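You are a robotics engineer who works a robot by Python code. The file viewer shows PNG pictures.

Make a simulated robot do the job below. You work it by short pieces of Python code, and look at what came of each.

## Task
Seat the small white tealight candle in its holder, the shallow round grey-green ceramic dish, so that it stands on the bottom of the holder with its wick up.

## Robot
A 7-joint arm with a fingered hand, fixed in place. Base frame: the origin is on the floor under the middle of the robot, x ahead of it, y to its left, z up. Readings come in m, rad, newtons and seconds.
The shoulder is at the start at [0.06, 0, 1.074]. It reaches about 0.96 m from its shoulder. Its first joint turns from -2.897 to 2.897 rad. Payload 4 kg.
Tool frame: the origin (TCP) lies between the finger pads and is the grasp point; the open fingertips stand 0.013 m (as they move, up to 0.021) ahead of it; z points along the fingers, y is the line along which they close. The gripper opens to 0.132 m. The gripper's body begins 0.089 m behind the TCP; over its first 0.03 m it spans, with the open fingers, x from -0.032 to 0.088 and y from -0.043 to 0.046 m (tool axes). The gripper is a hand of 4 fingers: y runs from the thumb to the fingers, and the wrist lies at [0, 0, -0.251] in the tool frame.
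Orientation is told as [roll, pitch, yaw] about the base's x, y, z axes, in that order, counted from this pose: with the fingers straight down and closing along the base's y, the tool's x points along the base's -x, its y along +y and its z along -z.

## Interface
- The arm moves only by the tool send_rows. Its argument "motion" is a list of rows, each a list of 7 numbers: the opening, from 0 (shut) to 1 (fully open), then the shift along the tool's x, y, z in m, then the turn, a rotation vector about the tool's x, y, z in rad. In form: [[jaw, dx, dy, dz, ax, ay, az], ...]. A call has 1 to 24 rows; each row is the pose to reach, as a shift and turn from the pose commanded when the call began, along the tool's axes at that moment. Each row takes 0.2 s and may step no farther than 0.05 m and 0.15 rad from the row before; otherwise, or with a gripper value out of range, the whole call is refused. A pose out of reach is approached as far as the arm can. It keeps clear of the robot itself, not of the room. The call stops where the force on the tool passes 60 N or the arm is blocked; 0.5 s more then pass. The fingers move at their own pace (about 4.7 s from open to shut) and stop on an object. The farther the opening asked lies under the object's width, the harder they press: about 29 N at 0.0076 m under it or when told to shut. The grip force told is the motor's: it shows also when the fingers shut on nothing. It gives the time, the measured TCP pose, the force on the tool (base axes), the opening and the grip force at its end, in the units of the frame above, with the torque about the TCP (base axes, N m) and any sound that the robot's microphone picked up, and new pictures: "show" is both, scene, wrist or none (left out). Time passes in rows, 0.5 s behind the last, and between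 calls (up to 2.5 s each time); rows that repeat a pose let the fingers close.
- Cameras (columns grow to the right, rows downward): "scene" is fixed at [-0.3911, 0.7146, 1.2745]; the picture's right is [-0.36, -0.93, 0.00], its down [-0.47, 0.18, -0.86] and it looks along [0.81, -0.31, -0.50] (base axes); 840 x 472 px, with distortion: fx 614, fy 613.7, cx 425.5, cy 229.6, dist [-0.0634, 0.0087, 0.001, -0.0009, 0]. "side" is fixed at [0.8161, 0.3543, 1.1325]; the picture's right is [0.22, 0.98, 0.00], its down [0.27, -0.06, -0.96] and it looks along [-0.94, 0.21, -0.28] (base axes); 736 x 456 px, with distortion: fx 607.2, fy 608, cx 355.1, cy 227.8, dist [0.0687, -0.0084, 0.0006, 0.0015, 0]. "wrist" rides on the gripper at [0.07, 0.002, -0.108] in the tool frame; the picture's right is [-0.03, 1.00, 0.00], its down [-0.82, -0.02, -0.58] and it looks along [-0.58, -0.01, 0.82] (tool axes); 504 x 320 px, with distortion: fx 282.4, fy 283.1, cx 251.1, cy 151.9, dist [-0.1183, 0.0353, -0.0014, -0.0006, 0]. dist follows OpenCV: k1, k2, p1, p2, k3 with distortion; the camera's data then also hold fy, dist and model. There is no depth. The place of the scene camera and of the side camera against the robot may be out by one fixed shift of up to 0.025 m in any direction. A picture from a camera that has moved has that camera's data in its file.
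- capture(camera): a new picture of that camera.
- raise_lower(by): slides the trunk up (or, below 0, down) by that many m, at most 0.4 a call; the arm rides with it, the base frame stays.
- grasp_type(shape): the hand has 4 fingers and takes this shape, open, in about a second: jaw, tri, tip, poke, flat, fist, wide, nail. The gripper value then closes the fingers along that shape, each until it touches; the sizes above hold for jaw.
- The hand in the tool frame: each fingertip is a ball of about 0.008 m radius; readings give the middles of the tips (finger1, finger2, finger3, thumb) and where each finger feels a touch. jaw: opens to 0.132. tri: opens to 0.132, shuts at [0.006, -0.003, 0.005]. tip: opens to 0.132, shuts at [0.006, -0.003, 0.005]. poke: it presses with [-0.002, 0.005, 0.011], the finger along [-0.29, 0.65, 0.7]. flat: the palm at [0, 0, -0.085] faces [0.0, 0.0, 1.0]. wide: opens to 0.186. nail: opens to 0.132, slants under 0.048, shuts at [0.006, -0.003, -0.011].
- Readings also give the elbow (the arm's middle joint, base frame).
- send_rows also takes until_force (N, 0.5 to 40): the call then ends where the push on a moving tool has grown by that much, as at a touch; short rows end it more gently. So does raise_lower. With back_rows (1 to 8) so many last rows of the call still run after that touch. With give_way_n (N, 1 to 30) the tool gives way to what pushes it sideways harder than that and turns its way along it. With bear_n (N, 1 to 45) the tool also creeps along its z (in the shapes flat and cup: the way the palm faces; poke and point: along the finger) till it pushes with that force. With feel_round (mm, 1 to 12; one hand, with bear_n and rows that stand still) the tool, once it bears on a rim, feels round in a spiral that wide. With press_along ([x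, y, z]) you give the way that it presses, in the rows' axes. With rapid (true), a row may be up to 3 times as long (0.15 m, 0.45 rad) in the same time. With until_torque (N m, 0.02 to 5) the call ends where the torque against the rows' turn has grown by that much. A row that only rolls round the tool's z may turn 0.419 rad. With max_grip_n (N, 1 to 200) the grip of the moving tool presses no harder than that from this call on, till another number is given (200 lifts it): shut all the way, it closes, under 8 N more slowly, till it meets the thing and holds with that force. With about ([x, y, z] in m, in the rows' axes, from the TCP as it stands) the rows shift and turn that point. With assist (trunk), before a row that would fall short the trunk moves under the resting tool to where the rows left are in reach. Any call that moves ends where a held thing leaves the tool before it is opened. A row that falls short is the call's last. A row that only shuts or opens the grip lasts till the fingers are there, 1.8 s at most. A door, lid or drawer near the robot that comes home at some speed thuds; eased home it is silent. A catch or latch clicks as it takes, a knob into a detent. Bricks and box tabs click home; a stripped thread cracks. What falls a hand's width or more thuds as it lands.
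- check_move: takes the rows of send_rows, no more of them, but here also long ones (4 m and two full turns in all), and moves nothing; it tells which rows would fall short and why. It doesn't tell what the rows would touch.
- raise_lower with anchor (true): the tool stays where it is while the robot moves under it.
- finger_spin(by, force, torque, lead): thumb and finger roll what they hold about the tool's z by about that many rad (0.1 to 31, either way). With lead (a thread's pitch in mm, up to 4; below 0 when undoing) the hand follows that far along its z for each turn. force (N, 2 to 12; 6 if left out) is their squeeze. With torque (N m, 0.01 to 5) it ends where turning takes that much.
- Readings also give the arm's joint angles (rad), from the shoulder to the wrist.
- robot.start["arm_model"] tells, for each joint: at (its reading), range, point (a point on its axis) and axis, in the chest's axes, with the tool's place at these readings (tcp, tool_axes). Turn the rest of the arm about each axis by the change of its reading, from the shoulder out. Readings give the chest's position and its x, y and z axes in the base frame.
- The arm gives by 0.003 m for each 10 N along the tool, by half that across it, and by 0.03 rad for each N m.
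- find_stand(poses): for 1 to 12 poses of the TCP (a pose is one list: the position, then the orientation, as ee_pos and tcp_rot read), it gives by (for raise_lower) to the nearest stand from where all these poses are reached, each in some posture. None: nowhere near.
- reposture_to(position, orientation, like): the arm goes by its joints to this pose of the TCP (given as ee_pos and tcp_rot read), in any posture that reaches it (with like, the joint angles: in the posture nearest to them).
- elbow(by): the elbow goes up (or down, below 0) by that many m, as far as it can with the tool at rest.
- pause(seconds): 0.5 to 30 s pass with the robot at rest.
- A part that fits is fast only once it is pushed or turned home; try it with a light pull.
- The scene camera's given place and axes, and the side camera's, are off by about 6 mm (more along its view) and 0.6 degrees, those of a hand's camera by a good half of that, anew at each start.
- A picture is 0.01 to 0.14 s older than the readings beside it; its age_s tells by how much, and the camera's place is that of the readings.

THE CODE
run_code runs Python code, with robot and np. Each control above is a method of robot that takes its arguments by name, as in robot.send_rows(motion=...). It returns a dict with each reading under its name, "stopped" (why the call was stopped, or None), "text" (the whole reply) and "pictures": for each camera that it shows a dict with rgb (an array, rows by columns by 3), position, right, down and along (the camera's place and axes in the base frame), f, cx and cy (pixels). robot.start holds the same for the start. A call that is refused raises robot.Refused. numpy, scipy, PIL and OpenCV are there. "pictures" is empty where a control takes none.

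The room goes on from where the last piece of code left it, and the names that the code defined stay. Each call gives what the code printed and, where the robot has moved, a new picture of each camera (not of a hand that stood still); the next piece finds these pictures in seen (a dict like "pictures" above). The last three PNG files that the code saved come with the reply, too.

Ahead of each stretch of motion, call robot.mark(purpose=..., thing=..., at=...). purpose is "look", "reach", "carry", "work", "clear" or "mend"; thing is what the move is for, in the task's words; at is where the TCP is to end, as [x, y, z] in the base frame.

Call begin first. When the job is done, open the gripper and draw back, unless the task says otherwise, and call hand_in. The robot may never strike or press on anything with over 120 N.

Request:
begin()

```text
The code runs in /workdir/runs/start0.
time_s: 0.0
ee_pos: [0.2012, 0.4418, 0.9711]
tcp_rot: [0.001, 0.0, 0.001]
force: [0.2, -0.1, 0.1]
ft_torque: [0.0, 0.01, 0.0]
gripper_width: 0.1317
finger_force: 0.1
shape: jaw
fingertips: [[0.018, 0.0747, 0.0049], [-0.0172, 0.074, 0.005], [-0.0183, -0.0743, 0.0049], [0.0181, -0.074, 0.0051]]
joint angles: [-1.26, 0.408, 0.002, 1.831, -0.002, 0.902, -0.309]
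elbow: [0.1134, 0.1696, 1.399]
trunk travel left (down, up): [-0.519, 0.071]
chest position: [-0.0007, 0.0002, 1.0749]
chest axes: [[1.0, 0.0, -0.0001], [0.0, 1.0, -0.0001], [0.0001, 0.0001, 1.0]]
at 0 s; pictures: scene, wrist, side
```

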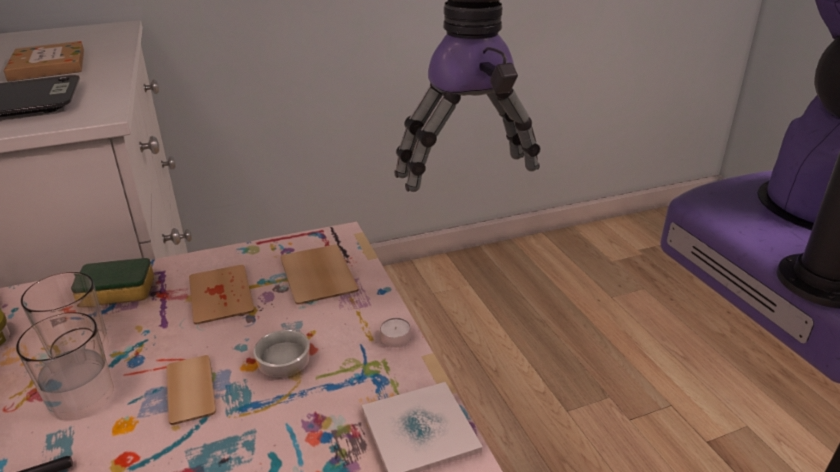

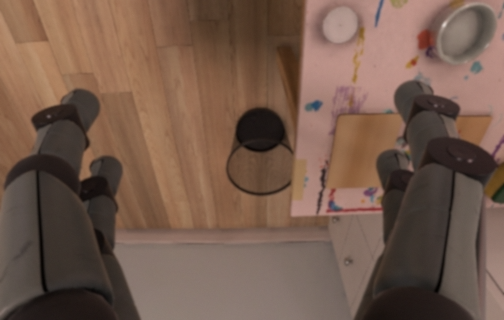

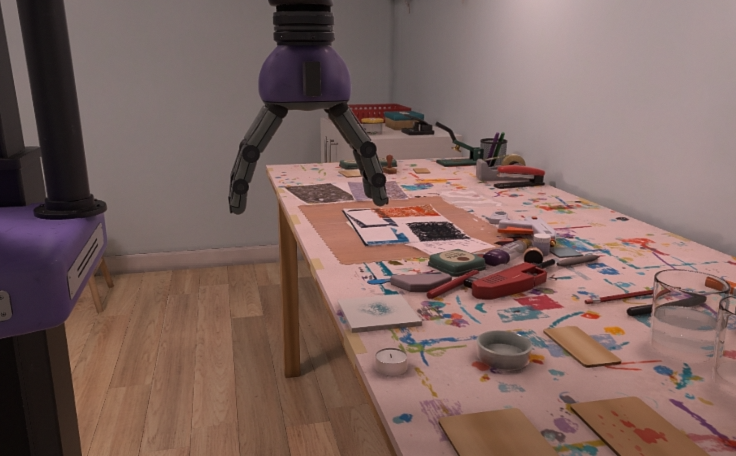

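```python
import cv2, numpy as np
from PIL import Image
st=robot.start
print(st.keys())
for k,v in st['pictures'].items():
    print(k,{a:b for a,b in v.items() if a!='rgb'})
print(st['arm_model'])
def crop(p,x0,y0,x1,y1,s,name):
    im=p['rgb'][y0:y1,x0:x1]
    im=cv2.resize(im,None,fx=s,fy=s,interpolation=cv2.INTER_CUBIC)
    Image.fromarray(im).save(name)
P=st['pictures']
crop(P['scene'],240,300,440,400,6,'a.png')
crop(P['side'],360,310,560,400,6,'b.png')
crop(P['wrist'],304,0,504,100,6,'c.png')
```

```text
dict_keys(['stopped', 'text', 'time_s', 'ee_pos', 'tcp_rot', 'force', 'ft_torque', 'gripper_width', 'finger_force', 'shape', 'fingertips', 'joint angles', 'elbow', 'trunk travel left (down, up)', 'chest position', 'chest axes', 'pictures', 'arm_model'])
scene {'position': array([-0.3911,  0.7146,  1.2745]), 'right': array([-0.3565, -0.9343,  0.    ]), 'down': array([-0.4701,  0.1794, -0.8642]), 'along': array([ 0.8074, -0.3081, -0.5032]), 'f': 614.0, 'cx': 425.5, 'cy': 229.6, 'fy': 613.7, 'dist': array([-0.0634,  0.0087,  0.001 , -0.0009,  0.    ]), 'model': 'radial', 'age_s': 0.1}
wrist {'position': array([0.132 , 0.4451, 1.0787]), 'right': array([2.370e-02, 9.997e-01, 4.000e-04]), 'down': array([ 0.8158, -0.0196,  0.5779]), 'along': array([ 0.5778, -0.0133, -0.8161]), 'f': 282.4, 'cx': 251.1, 'cy': 151.9, 'fy': 283.1, 'dist': array([-0.1183,  0.0353, -0.0014, -0.0006,  0.    ]), 'model': 'radial', 'age_s': 0.041}
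side {'position': array([0.8161, 0.3543, 1.1325]), 'right': array([0.2159, 0.9764, 0.    ]), 'down': array([ 0.2744, -0.0607, -0.9597]), 'along': array([-0.9371,  0.2072, -0.281 ]), 'f': 607.2, 'cx': 355.1, 'cy': 227.8, 'fy': 608.0, 'dist': array([ 0.0687, -0.0084,  0.0006,  0.0015,  0.    ]), 'model': 'radial', 'age_s': 0.075}
{'at': [-1.25943, 0.40823, 0.00209, 1.83015, -0.00105, 0.90321, -0.30875], 'range': [[-2.86234, 2.86234], [-1.46608, 2.05949], [-2.56563, 2.56563], [0.03491, 2.56563], [-2.86234, 2.86234], [-2.00713, 2.00713], [-3.00197, 3.00197]], 'point': [[0.0599, -0.0001, -0.1654], [0.0599, -0.0001, 0.0002], [0.0734, 0.0418, 0.102], [0.1153, 0.1723, 0.3246], [0.1476, 0.2735, 0.2886], [0.2012, 0.4416, 0.1496], [0.2012, 0.4417, 0.0796]], 'axis': [[0.0001, 0.0001, -1.0], [-0.9519, 0.3063, -0.0001], [0.1215, 0.3778, 0.9179], [-0.9525, 0.3045, 0.0008], [0.2387, 0.7483, -0.6189], [-0.9527, 0.3039, -0.0001], [0.0001, 0.0002, -1.0]], 'slides': [False, False, False, False, False, False, False], 'tcp': [0.2013, 0.4417, -0.1018], 'tool_axes': [[-1.0, 0.0, -0.0001], [0.0, 1.0, 0.0002], [0.0001, 0.0002, -1.0]]}
at 0 s; pictures: a.png, b.png, c.png
```

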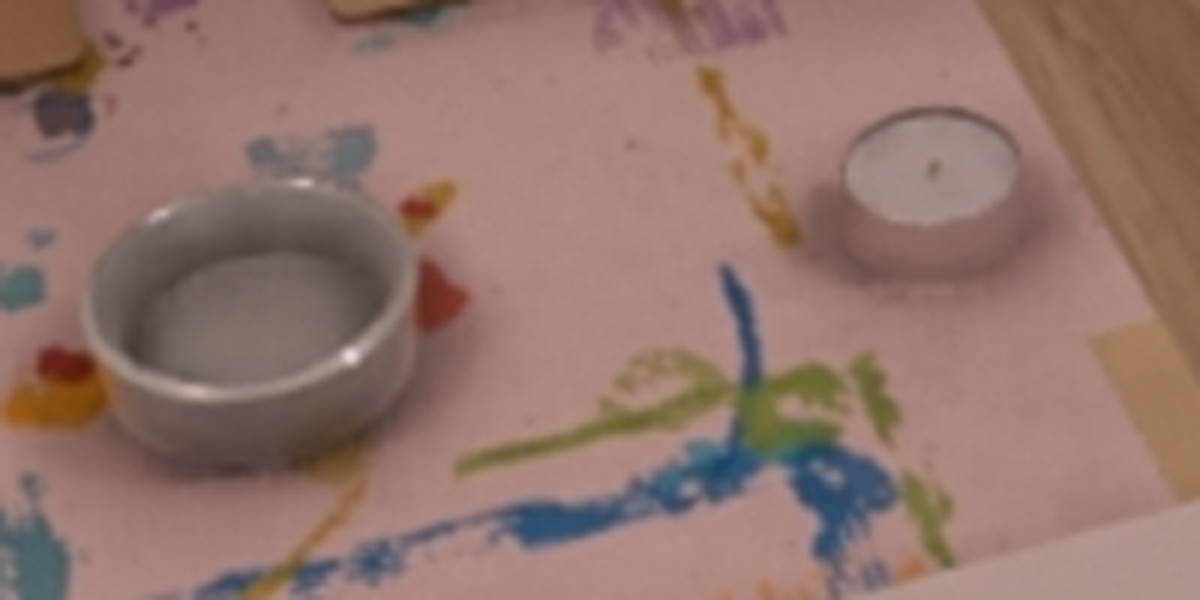

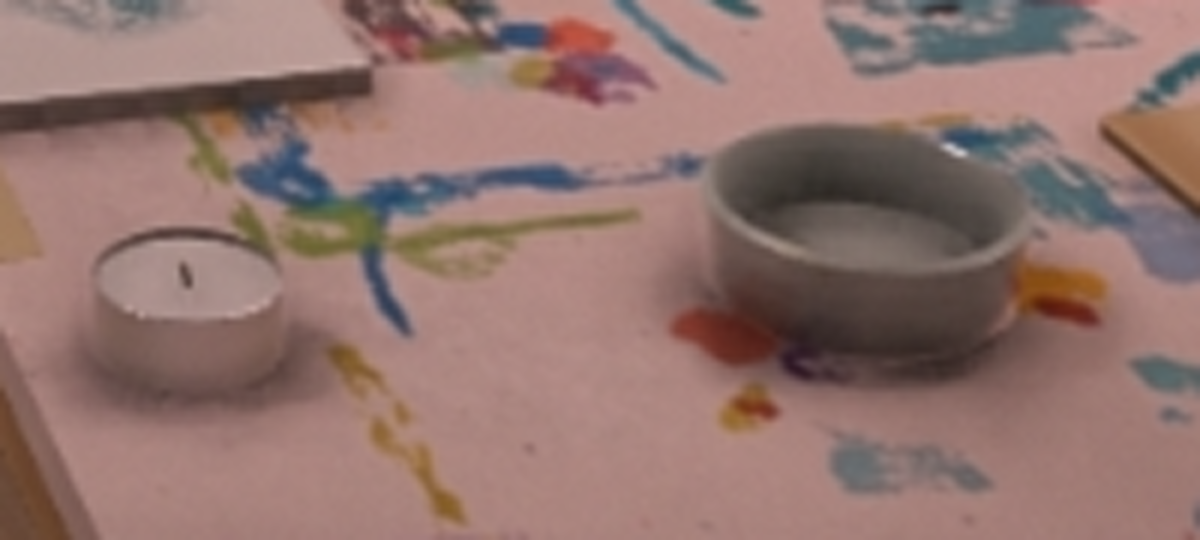

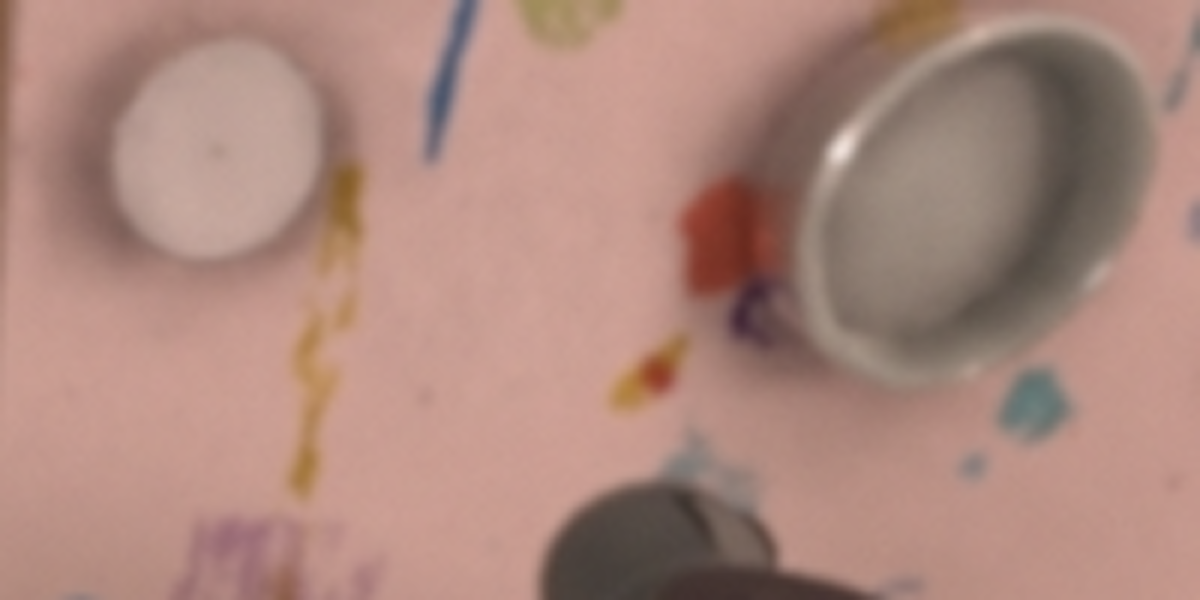

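```python
from scipy.spatial.transform import Rotation as Rot
from scipy.optimize import least_squares
def K(p): return np.array([[p['f'],0,p['cx']],[0,p['fy'],p['cy']],[0,0,1.]])
def Rm(p):
    M=np.array([p['right'],p['down'],p['along']],float); u,s,vt=np.linalg.svd(M); return u@vt
def ray(p,uv):
    n=cv2.undistortPointsIter(np.array([[uv]],float),K(p),np.array(p['dist'],float),None,None,(3,100,1e-9))[0,0]
    d=Rm(p).T@np.array([n[0],n[1],1]); return np.array(p['position'],float),d/np.linalg.norm(d)
def proj(p,X):
    X=np.atleast_2d(X).astype(float)
    Xc=(X-p['position'])@Rm(p).T
    return cv2.projectPoints(Xc,np.zeros(3),np.zeros(3),K(p),np.array(p['dist'],float))[0][:,0]
def tri(rs):
    A=np.zeros((3,3));b=np.zeros(3)
    for o,d in rs:
        M=np.eye(3)-np.outer(d,d);A+=M;b+=M@o
    X=np.linalg.solve(A,b)
    return X,[np.linalg.norm(np.cross(X-o,d)) for o,d in rs]
def onz(p,uv,z):
    o,d=ray(p,uv); return o+d*(z-o[2])/d[2]
off={'scene':(240,300),'side':(360,310),'wrist':(304,0)}
def un(c,xy,s=6,o=None):
    o=o or off[c]; return (o[0]+(xy[0]+.5)/s-.5,o[1]+(xy[1]+.5)/s-.5)
F={'candle':[(931,165),(189,273),(217,150)],'dish':[(252,290),(868,198),(977,198)],
'blue':[(724,265),(408,335),(432,160)],'y1':[(790,245),(340,346),(347,168)],'y2':[(707,68),(457,520),(302,495)],
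'dot':[(632,145),(529,448),(427,397)],'red':[(418,208),(762,410),(657,373)],'teal':[(40,238),(1175,415),(972,466)],'tealb':[(18,288),(1172,373),(1034,403)]}
cams=['scene','side','wrist']
np.set_printoptions(precision=4,suppress=True)
for k,v in F.items():
    rs=[ray(P[c],un(c,xy)) for c,xy in zip(cams,v)]
    X,e=tri(rs);X2,e2=tri(rs[:2])
    print(k,X,np.round(e,4),X2,np.round(e2,4))
R0=np.diag([-1.,1,-1])
def Rtool(r): return Rot.from_euler('xyz',r['tcp_rot']).as_matrix()@R0
tips=np.array(st['ee_pos'])+np.array(st['fingertips'])@Rtool(st).T
print(tips)
for c in cams: print(c,proj(P[c],tips))
def cropm(p,x0,y0,x1,y1,s,name,pts=None,lines=None):
    im=cv2.resize(p['rgb'][y0:y1,x0:x1],None,fx=s,fy=s,interpolation=cv2.INTER_CUBIC).copy()
    f=lambda q:(int(round((q[0]-x0+.5)*s-.5)),int(round((q[1]-y0+.5)*s-.5)))
    if pts is not None:
        for q in proj(p,pts): cv2.circle(im,f(q),2,(0,255,0),-1)
    Image.fromarray(im).save(name)
cropm(P['scene'],380,100,560,210,6,'a.png',tips)
cropm(P['side'],215,130,405,230,6,'b.png',tips)
cropm(P['wrist'],0,0,504,320,3,'c.png',tips)
```

```text
candle [0.1875 0.5351 0.7822] [0.0012 0.0024 0.0025] [0.1854 0.5368 0.7827] [0.0009 0.0009]
dish [0.1938 0.675  0.785 ] [0.0007 0.0047 0.0049] [0.1919 0.6774 0.787 ] [0.0018 0.0018]
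blue [0.1919 0.5797 0.7653] [0.0014 0.0027 0.0027] [0.1894 0.5814 0.7659] [0.001 0.001]
y1 [0.1934 0.5648 0.7652] [0.0016 0.003  0.0031] [0.1907 0.5667 0.7659] [0.001 0.001]
y2 [0.2563 0.5661 0.7654] [0.0007 0.0028 0.0023] [0.2555 0.5674 0.7659] [0.0016 0.0016]
dot [0.2363 0.588  0.7652] [0.0008 0.0028 0.0027] [0.2348 0.5896 0.7659] [0.0012 0.0012]
red [0.2323 0.6358 0.7643] [0.0005 0.0042 0.0043] [0.2309 0.638  0.7658] [0.0017 0.0017]
teal [0.2509 0.7122 0.7638] [0.0013 0.0046 0.0055] [0.249  0.7147 0.7661] [0.0014 0.0014]
tealb [0.237  0.7193 0.7641] [0.001  0.0049 0.0049] [0.2349 0.7216 0.7661] [0.0021 0.0021]
[[0.1831 0.5165 0.9663]
 [0.2183 0.5158 0.9662]
 [0.2196 0.3675 0.9661]
 [0.1832 0.3678 0.9659]]
scene [[407.7803 194.2887]
 [398.1676 181.3749]
 [511.9078 162.451 ]
 [526.1258 174.3652]]
side [[374.6743 206.1359]
 [382.2801 214.3178]
 [239.2791 222.9992]
 [238.2475 213.9554]]
wrist [[414.0408  96.1727]
 [392.5511 159.6195]
 [106.8601 166.9195]
 [ 83.077  103.2736]]
at 0 s; pictures: a.png, b.png, c.png
```

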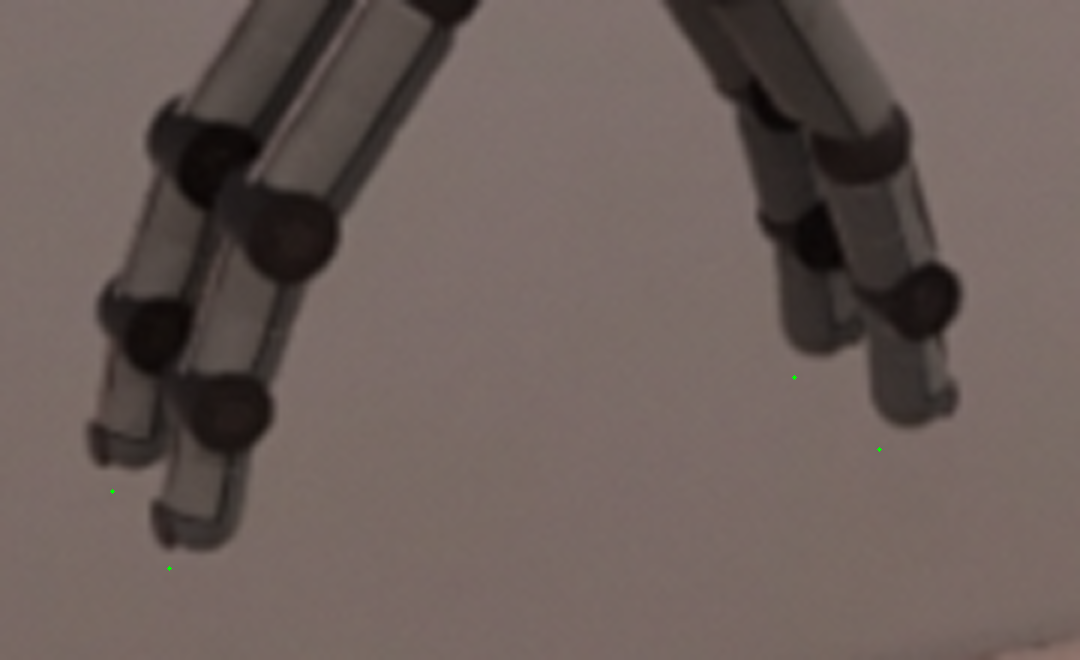

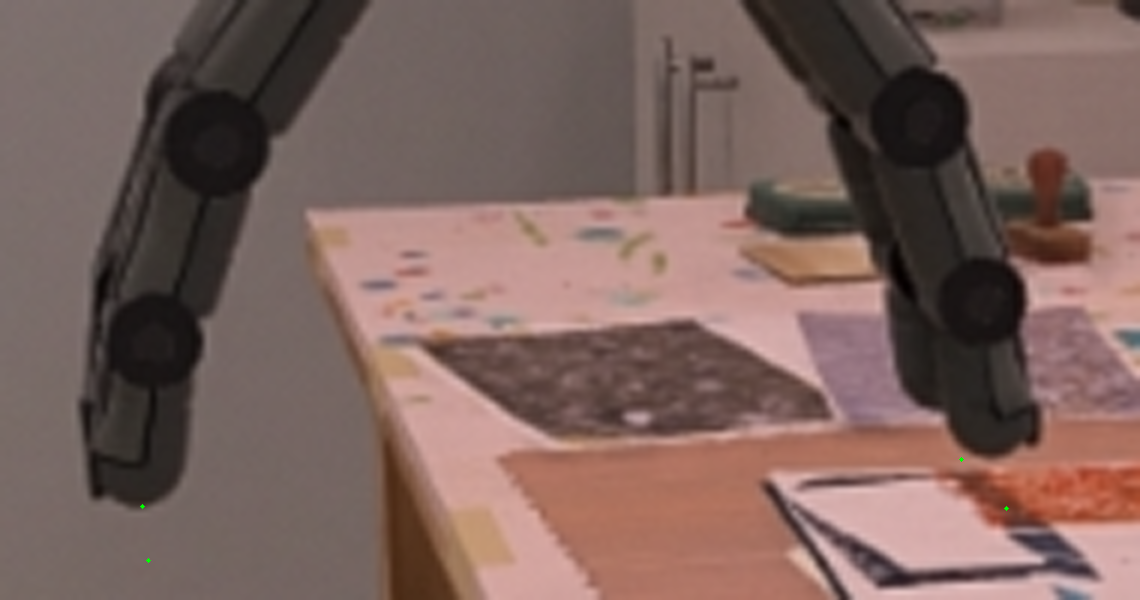

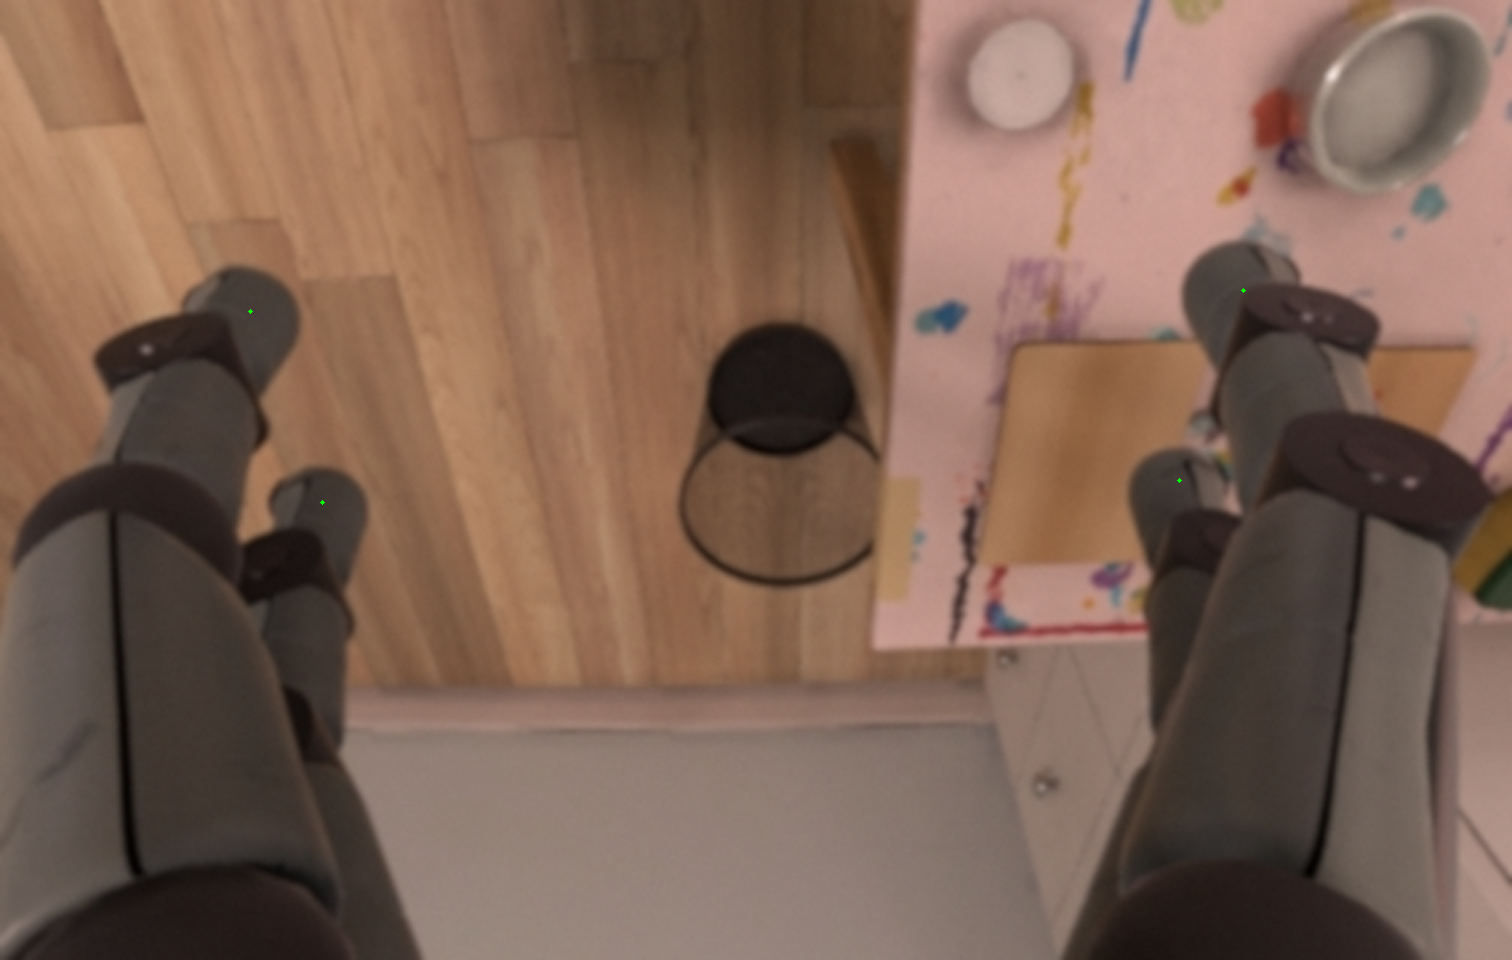

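```python
tipobs=[('scene',0,un('scene',(203,510),6,(380,100))),('scene',1,un('scene',(132,429),6,(380,100))),('scene',2,un('scene',(817,318),6,(380,100))),('scene',3,un('scene',(909,390),6,(380,100))),
('side',0,un('side',(932,368),6,(215,130))),('side',1,un('side',(989,412),6,(215,130))),('side',2,un('side',(138,462),6,(215,130))),
('wrist',0,un('wrist',(1237,296),3,(0,0))),('wrist',1,un('wrist',(1172,490),3,(0,0))),('wrist',2,un('wrist',(325,507),3,(0,0))),('wrist',3,un('wrist',(249,317),3,(0,0)))]
def adj(p,t,r):
    q=dict(p);M=Rot.from_rotvec(r).as_matrix()
    q['position']=np.array(p['position'])+t
    for k in('right','down','along'): q[k]=M@np.array(p[k])
    return q
names=list(F)
def unpack(x):
    C={'scene':adj(P['scene'],x[0:3]+x[18:21],x[3:6]),'side':adj(P['side'],x[6:9]+x[18:21],x[9:12]),'wrist':adj(P['wrist'],x[12:15],x[15:18])}
    return C,x[22:].reshape(-1,3)
def res(x):
    C,X=unpack(x);r=[]
    r+=list(x[0:3]/.005)+list(x[6:9]/.005)+list(x[12:15]/.0025)+list(x[3:6]/.007)+list(x[9:12]/.007)+list(x[15:18]/.004)+list(x[18:21]/.014)
    for c,i,uv in tipobs: r+=list((proj(C[c],tips[i])[0]-uv)/(1.2 if c=='wrist' else .6))
    for j,k in enumerate(names):
        for c,xy in zip(cams,F[k]): r+=list((proj(C[c],X[j])[0]-un(c,xy))/.6)
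        if j>=2: r.append((X[j,2]-x[21])/.0002)
    return np.array(r)
x0=np.r_[np.zeros(21),.77,np.concatenate([tri([ray(P[c],un(c,xy)) for c,xy in zip(cams,F[k])])[0] for k in names])]
s=least_squares(res,x0,x_scale=.01);C,X=unpack(s.x)
sd=np.sqrt(np.diag(np.linalg.inv(s.jac.T@s.jac)))
print(s.cost,s.x[:21].reshape(-1,3),s.x[21],sd[21:28]);print(X)
zt=s.x[21]
def circ(c,r,z,n=40):
    a=np.linspace(0,2*np.pi,n,endpoint=False);return np.c_[c[0]+r*np.cos(a),c[1]+r*np.sin(a),np.full(n,z)]
pts=np.vstack([circ(X[0],.019,X[0,2]),circ(X[0],.019,zt),circ(X[1],.034,X[1,2]),circ(X[1],.030,zt)])
cropm(C['scene'],240,300,440,400,6,'a.png',pts)
cropm(C['side'],360,310,560,400,6,'b.png',pts)
cropm(C['wrist'],304,0,504,100,6,'c.png',pts)
```

```text
18.58293438196995 [[-0.0049  0.0026  0.0019]
 [ 0.0017  0.0037 -0.0012]
 [ 0.0055 -0.0021 -0.0032]
 [-0.0045 -0.0013 -0.0003]
 [-0.0014  0.0007  0.0001]
 [-0.0002 -0.0008 -0.0015]
 [ 0.0047  0.0037 -0.0103]] 0.7476472001941195 [0.0011 0.0009 0.0007 0.0011 0.001  0.0011 0.0012]
[[0.191  0.5392 0.7645]
 [0.1968 0.6821 0.7688]
 [0.1953 0.5849 0.7477]
 [0.197  0.5695 0.7476]
 [0.262  0.5707 0.7477]
 [0.2412 0.5931 0.7477]
 [0.2367 0.6419 0.7476]
 [0.2555 0.7194 0.7476]
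 [0.2411 0.7268 0.7477]]
at 0 s; pictures: a.png, b.png, c.png
```

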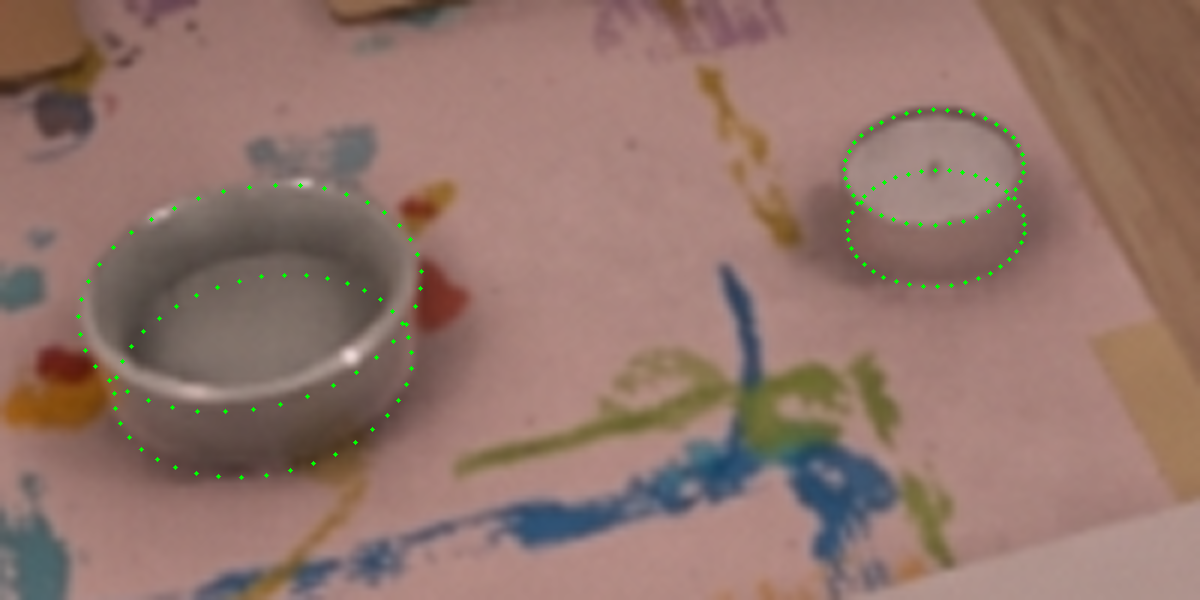

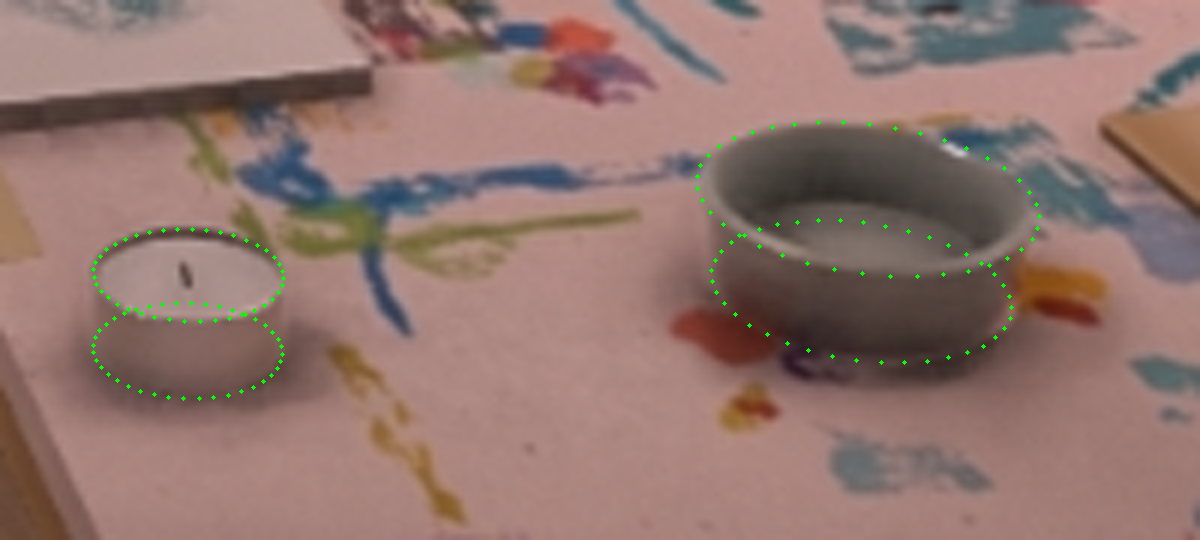

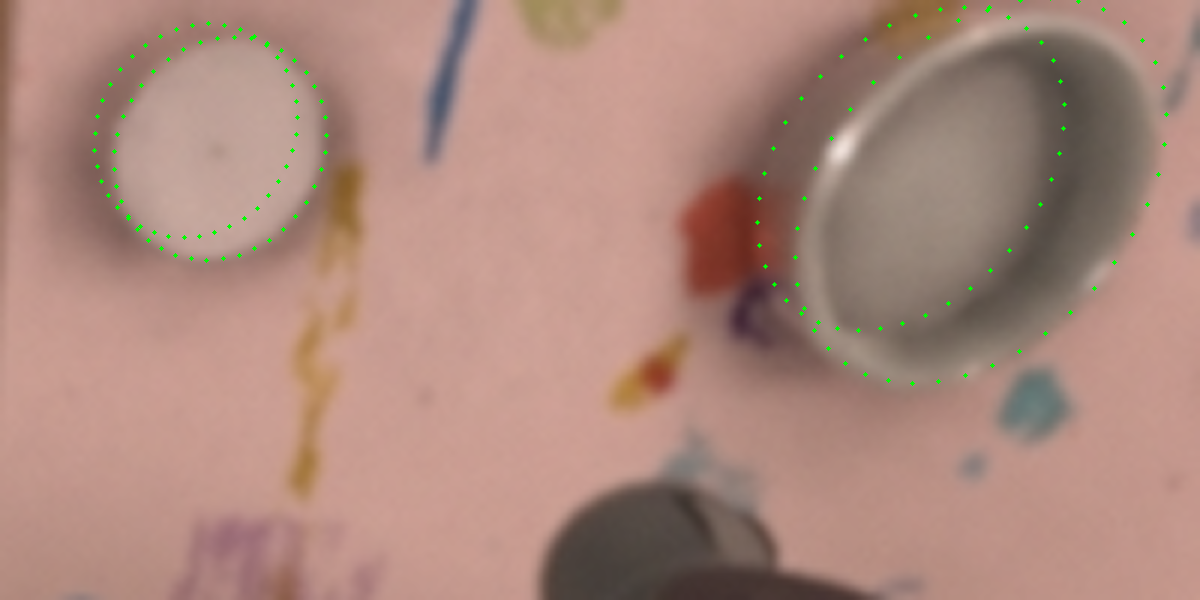

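```python
cur_p=np.array(st['ee_pos']);cur_R=Rtool(st)
def row(p,R,j):
    return [float(j)]+list(map(float,cur_R.T@(np.array(p)-cur_p)))+list(map(float,Rot.from_matrix(cur_R.T@R).as_rotvec()))
r=robot.check_move(motion=[row([.191,.539,.83],R0,.45),row([.191,.539,.77],R0,.45),row([.191,.539,.82],R0,.45),row([.197,.682,.82],R0,.45),row([.197,.682,.78],R0,.45),row([.197,.686,.78],R0,.45),row([.197,.682,.9],R0,.45)])
print(r['text'])
print(robot.find_stand(poses=[[.197,.682,.785,0,0,0],[.191,.539,.77,0,0,0]])['text'])
def avg(c,n=8):
    ps=[robot.capture(camera=c)['pictures'][c] for i in range(n)]
    q=dict(ps[-1]);q['rgb']=np.mean([p['rgb'].astype(float) for p in ps],0).round().astype(np.uint8);return q
A={c:avg(c,4) for c in ['scene','side']}
crop(A['side'],465,320,545,380,14,'a.png')
crop(A['side'],365,338,420,385,16,'b.png')
crop(A['scene'],245,320,325,385,14,'c.png')
```

```text
every row is in reach
fingertips at the last pose, as now bent (base frame): [[0.179, 0.756, 0.896], [0.215, 0.756, 0.896], [0.215, 0.608, 0.896], [0.179, 0.608, 0.896]]
by: None
at 0 s; pictures: scene, wrist, side, a.png, b.png, c.png
```

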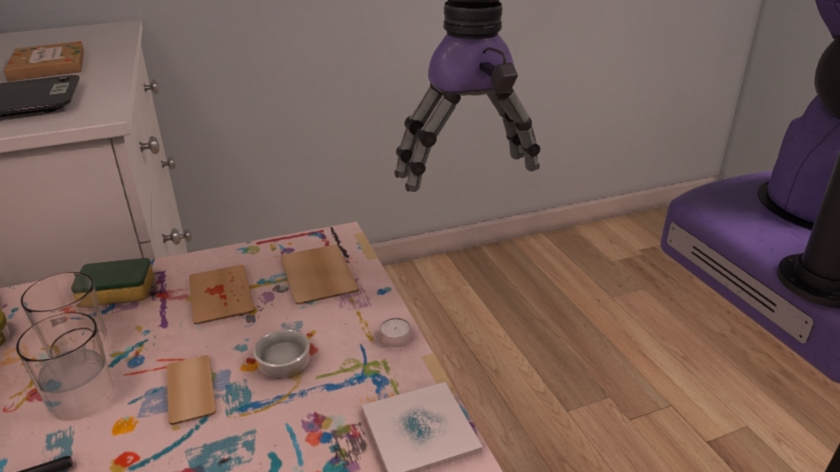

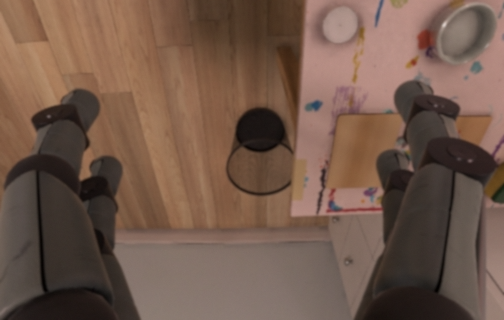

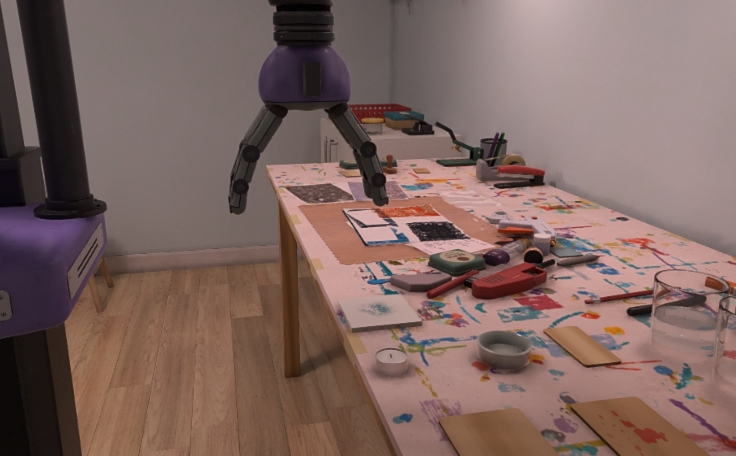

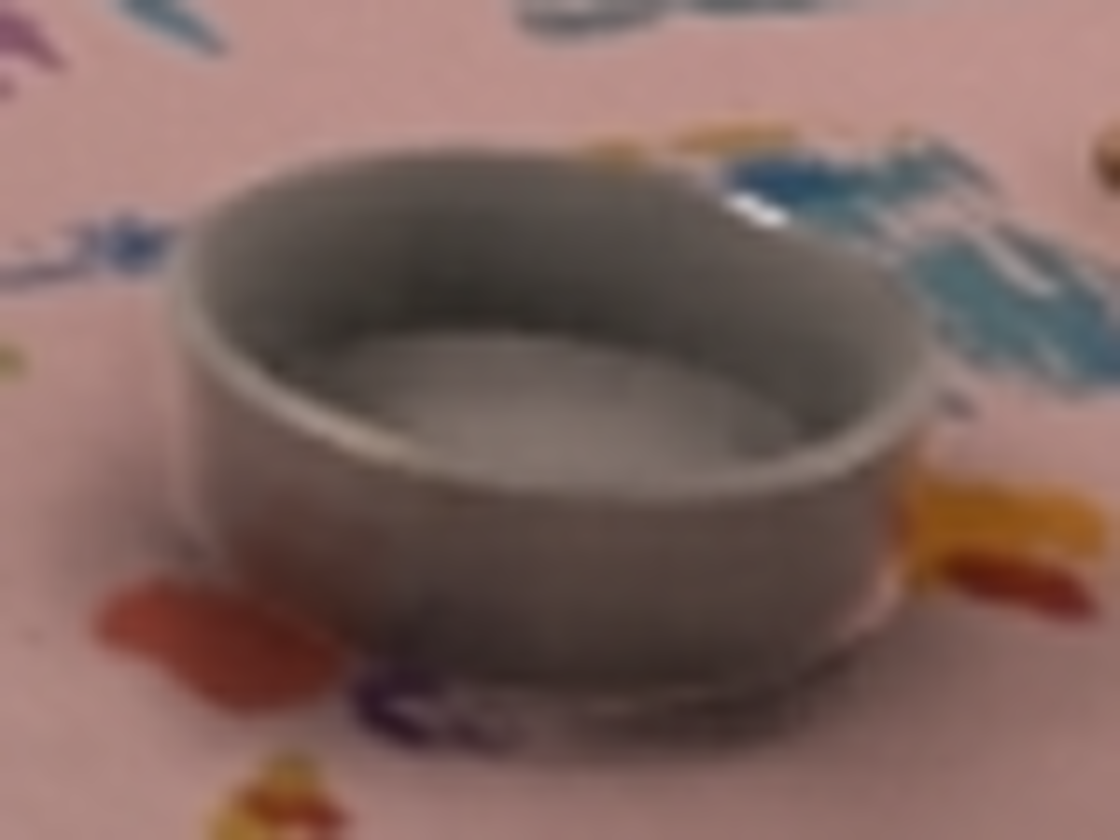

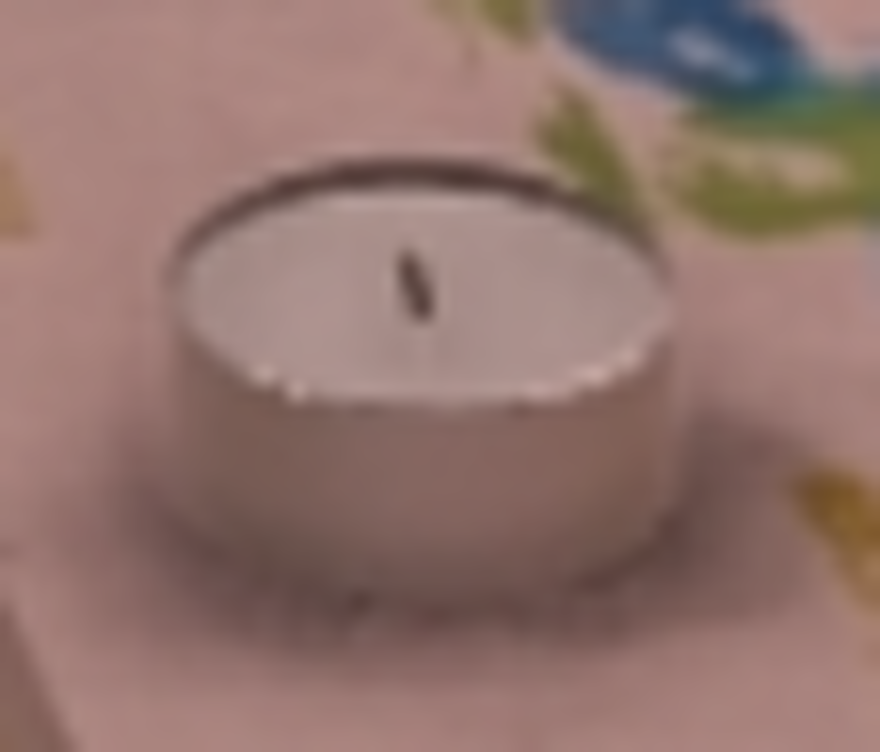

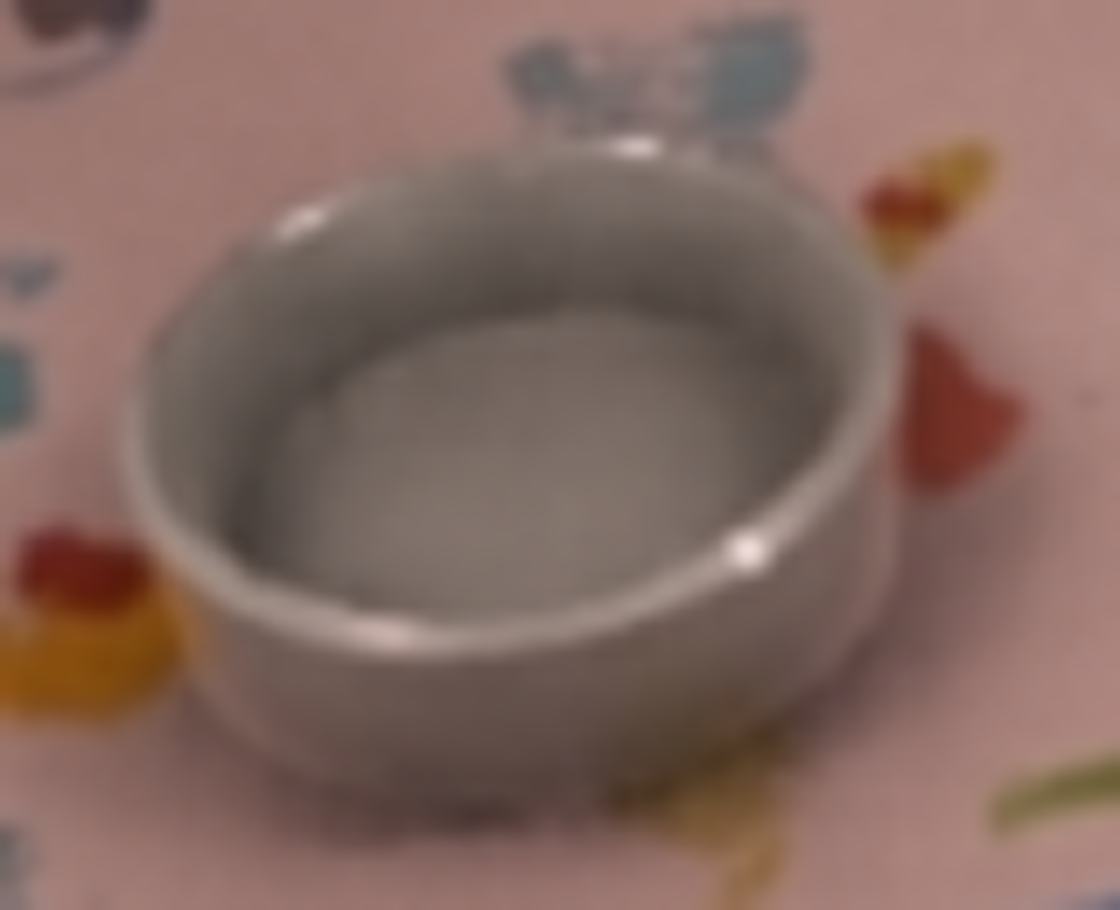

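```python
def ease(t): return t*t*(3-2*t)
def send(ps,js,R=R0,**kw):
    global cur_p,cur_R,last
    Rs=R if isinstance(R,list) else [R]*len(ps)
    if np.isscalar(js): js=[js]*len(ps)
    r=robot.send_rows(motion=[row(p,Ri,j) for p,Ri,j in zip(ps,Rs,js)],**kw)
    if r['stopped']: cur_p=np.array(r['ee_pos']);cur_R=Rtool(r)
    else: cur_p=np.array(ps[-1],float);cur_R=Rs[-1]
    last=r;print(r['text']);return r
def bez(pts,n):
    out=[]
    for i in range(1,n+1):
        t=ease(i/n);q=[np.array(p,float) for p in pts]
        while len(q)>1:q=[a*(1-t)+b*t for a,b in zip(q,q[1:])]
        out.append(q[0])
    return out
def wtips(r): return np.array(r['ee_pos'])+np.array(r['fingertips'])@Rtool(r).T
tgt=[.191,.5392,.812]
robot.mark(purpose='reach',thing='small white tealight candle',at=[.191,.539,.772])
r1=send(bez([cur_p,[.191,.5392,.92],tgt],15),.36)
print(wtips(r1))
```

```text
time_s: 3.5
ee_pos: [0.1911, 0.539, 0.8119]
tcp_rot: [0.001, 0.0, 0.001]
force: [0.3, -0.4, -0.3]
ft_torque: [0.04, -0.04, 0.03]
gripper_width: 0.0474
finger_force: 0.0
shape: jaw
fingertips: [[0.0187, 0.0324, 0.0052], [-0.0175, 0.032, 0.0052], [-0.0182, -0.0322, 0.0054], [0.0182, -0.0322, 0.0051]]
joint angles: [-1.316, 0.867, 0.024, 1.541, -0.028, 0.733, -0.218]
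elbow: [0.1357, 0.298, 1.2827]
joints allow a turn about the tool's z of: [3.84, -3.491]
trunk travel left (down, up): [-0.519, 0.071]
chest position: [-0.0007, 0.0003, 1.0749]
chest axes: [[1.0, 0.0, -0.0001], [0.0, 1.0, -0.0002], [0.0001, 0.0002, 1.0]]
[[0.1724 0.5714 0.8067]
 [0.2086 0.571  0.8067]
 [0.2093 0.5068 0.8065]
 [0.1729 0.5068 0.8068]]
at 4 s; pictures: scene, wrist, side
```

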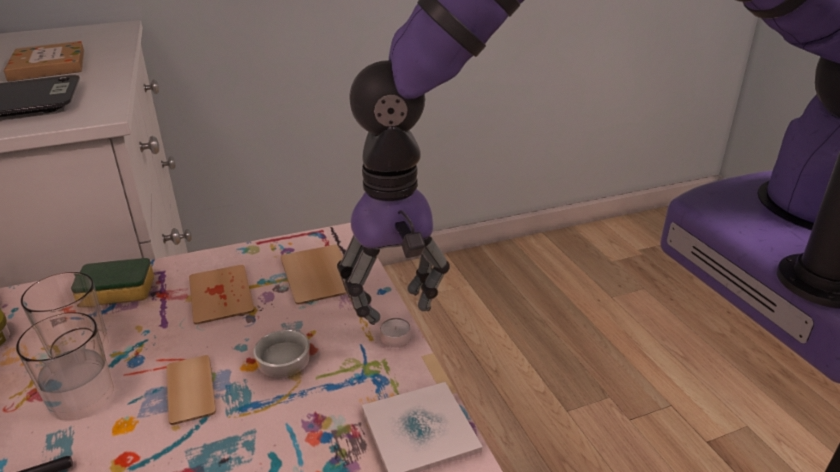

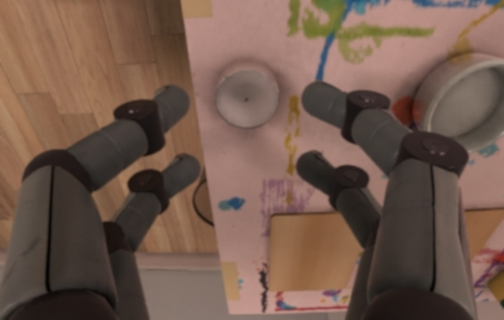

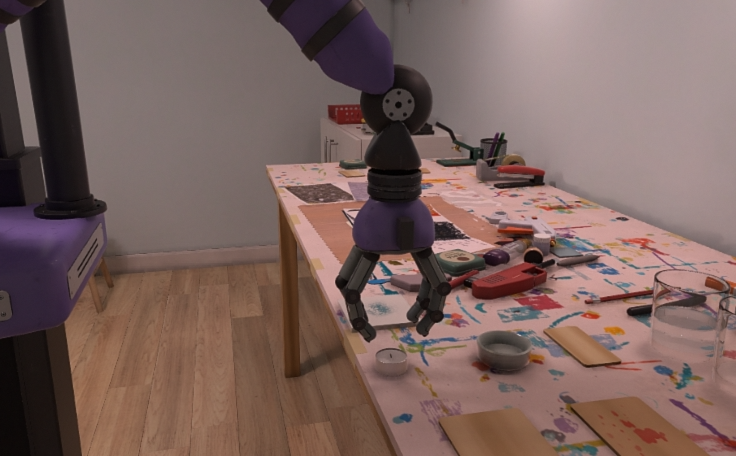

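```python
S1={k:dict(v) for k,v in seen.items()}
def fix(S,x=None):
    x=s.x if x is None else x
    return {'scene':adj(S['scene'],x[0:3]+x[18:21],x[3:6]),'side':adj(S['side'],x[6:9]+x[18:21],x[9:12]),'wrist':adj(S['wrist'],x[12:15],x[15:18])}
C1=fix(S1)
pts=np.vstack([wtips(r1),X,circ(X[0],.019,X[0,2],16)])
cropm(C1['wrist'],140,30,380,210,5,'a.png',pts)
cropm(C1['side'],325,270,465,385,8,'b.png',pts)
cropm(C1['scene'],330,250,460,355,8,'c.png',pts)
```

```text
at 4 s; pictures: a.png, b.png, c.png
```

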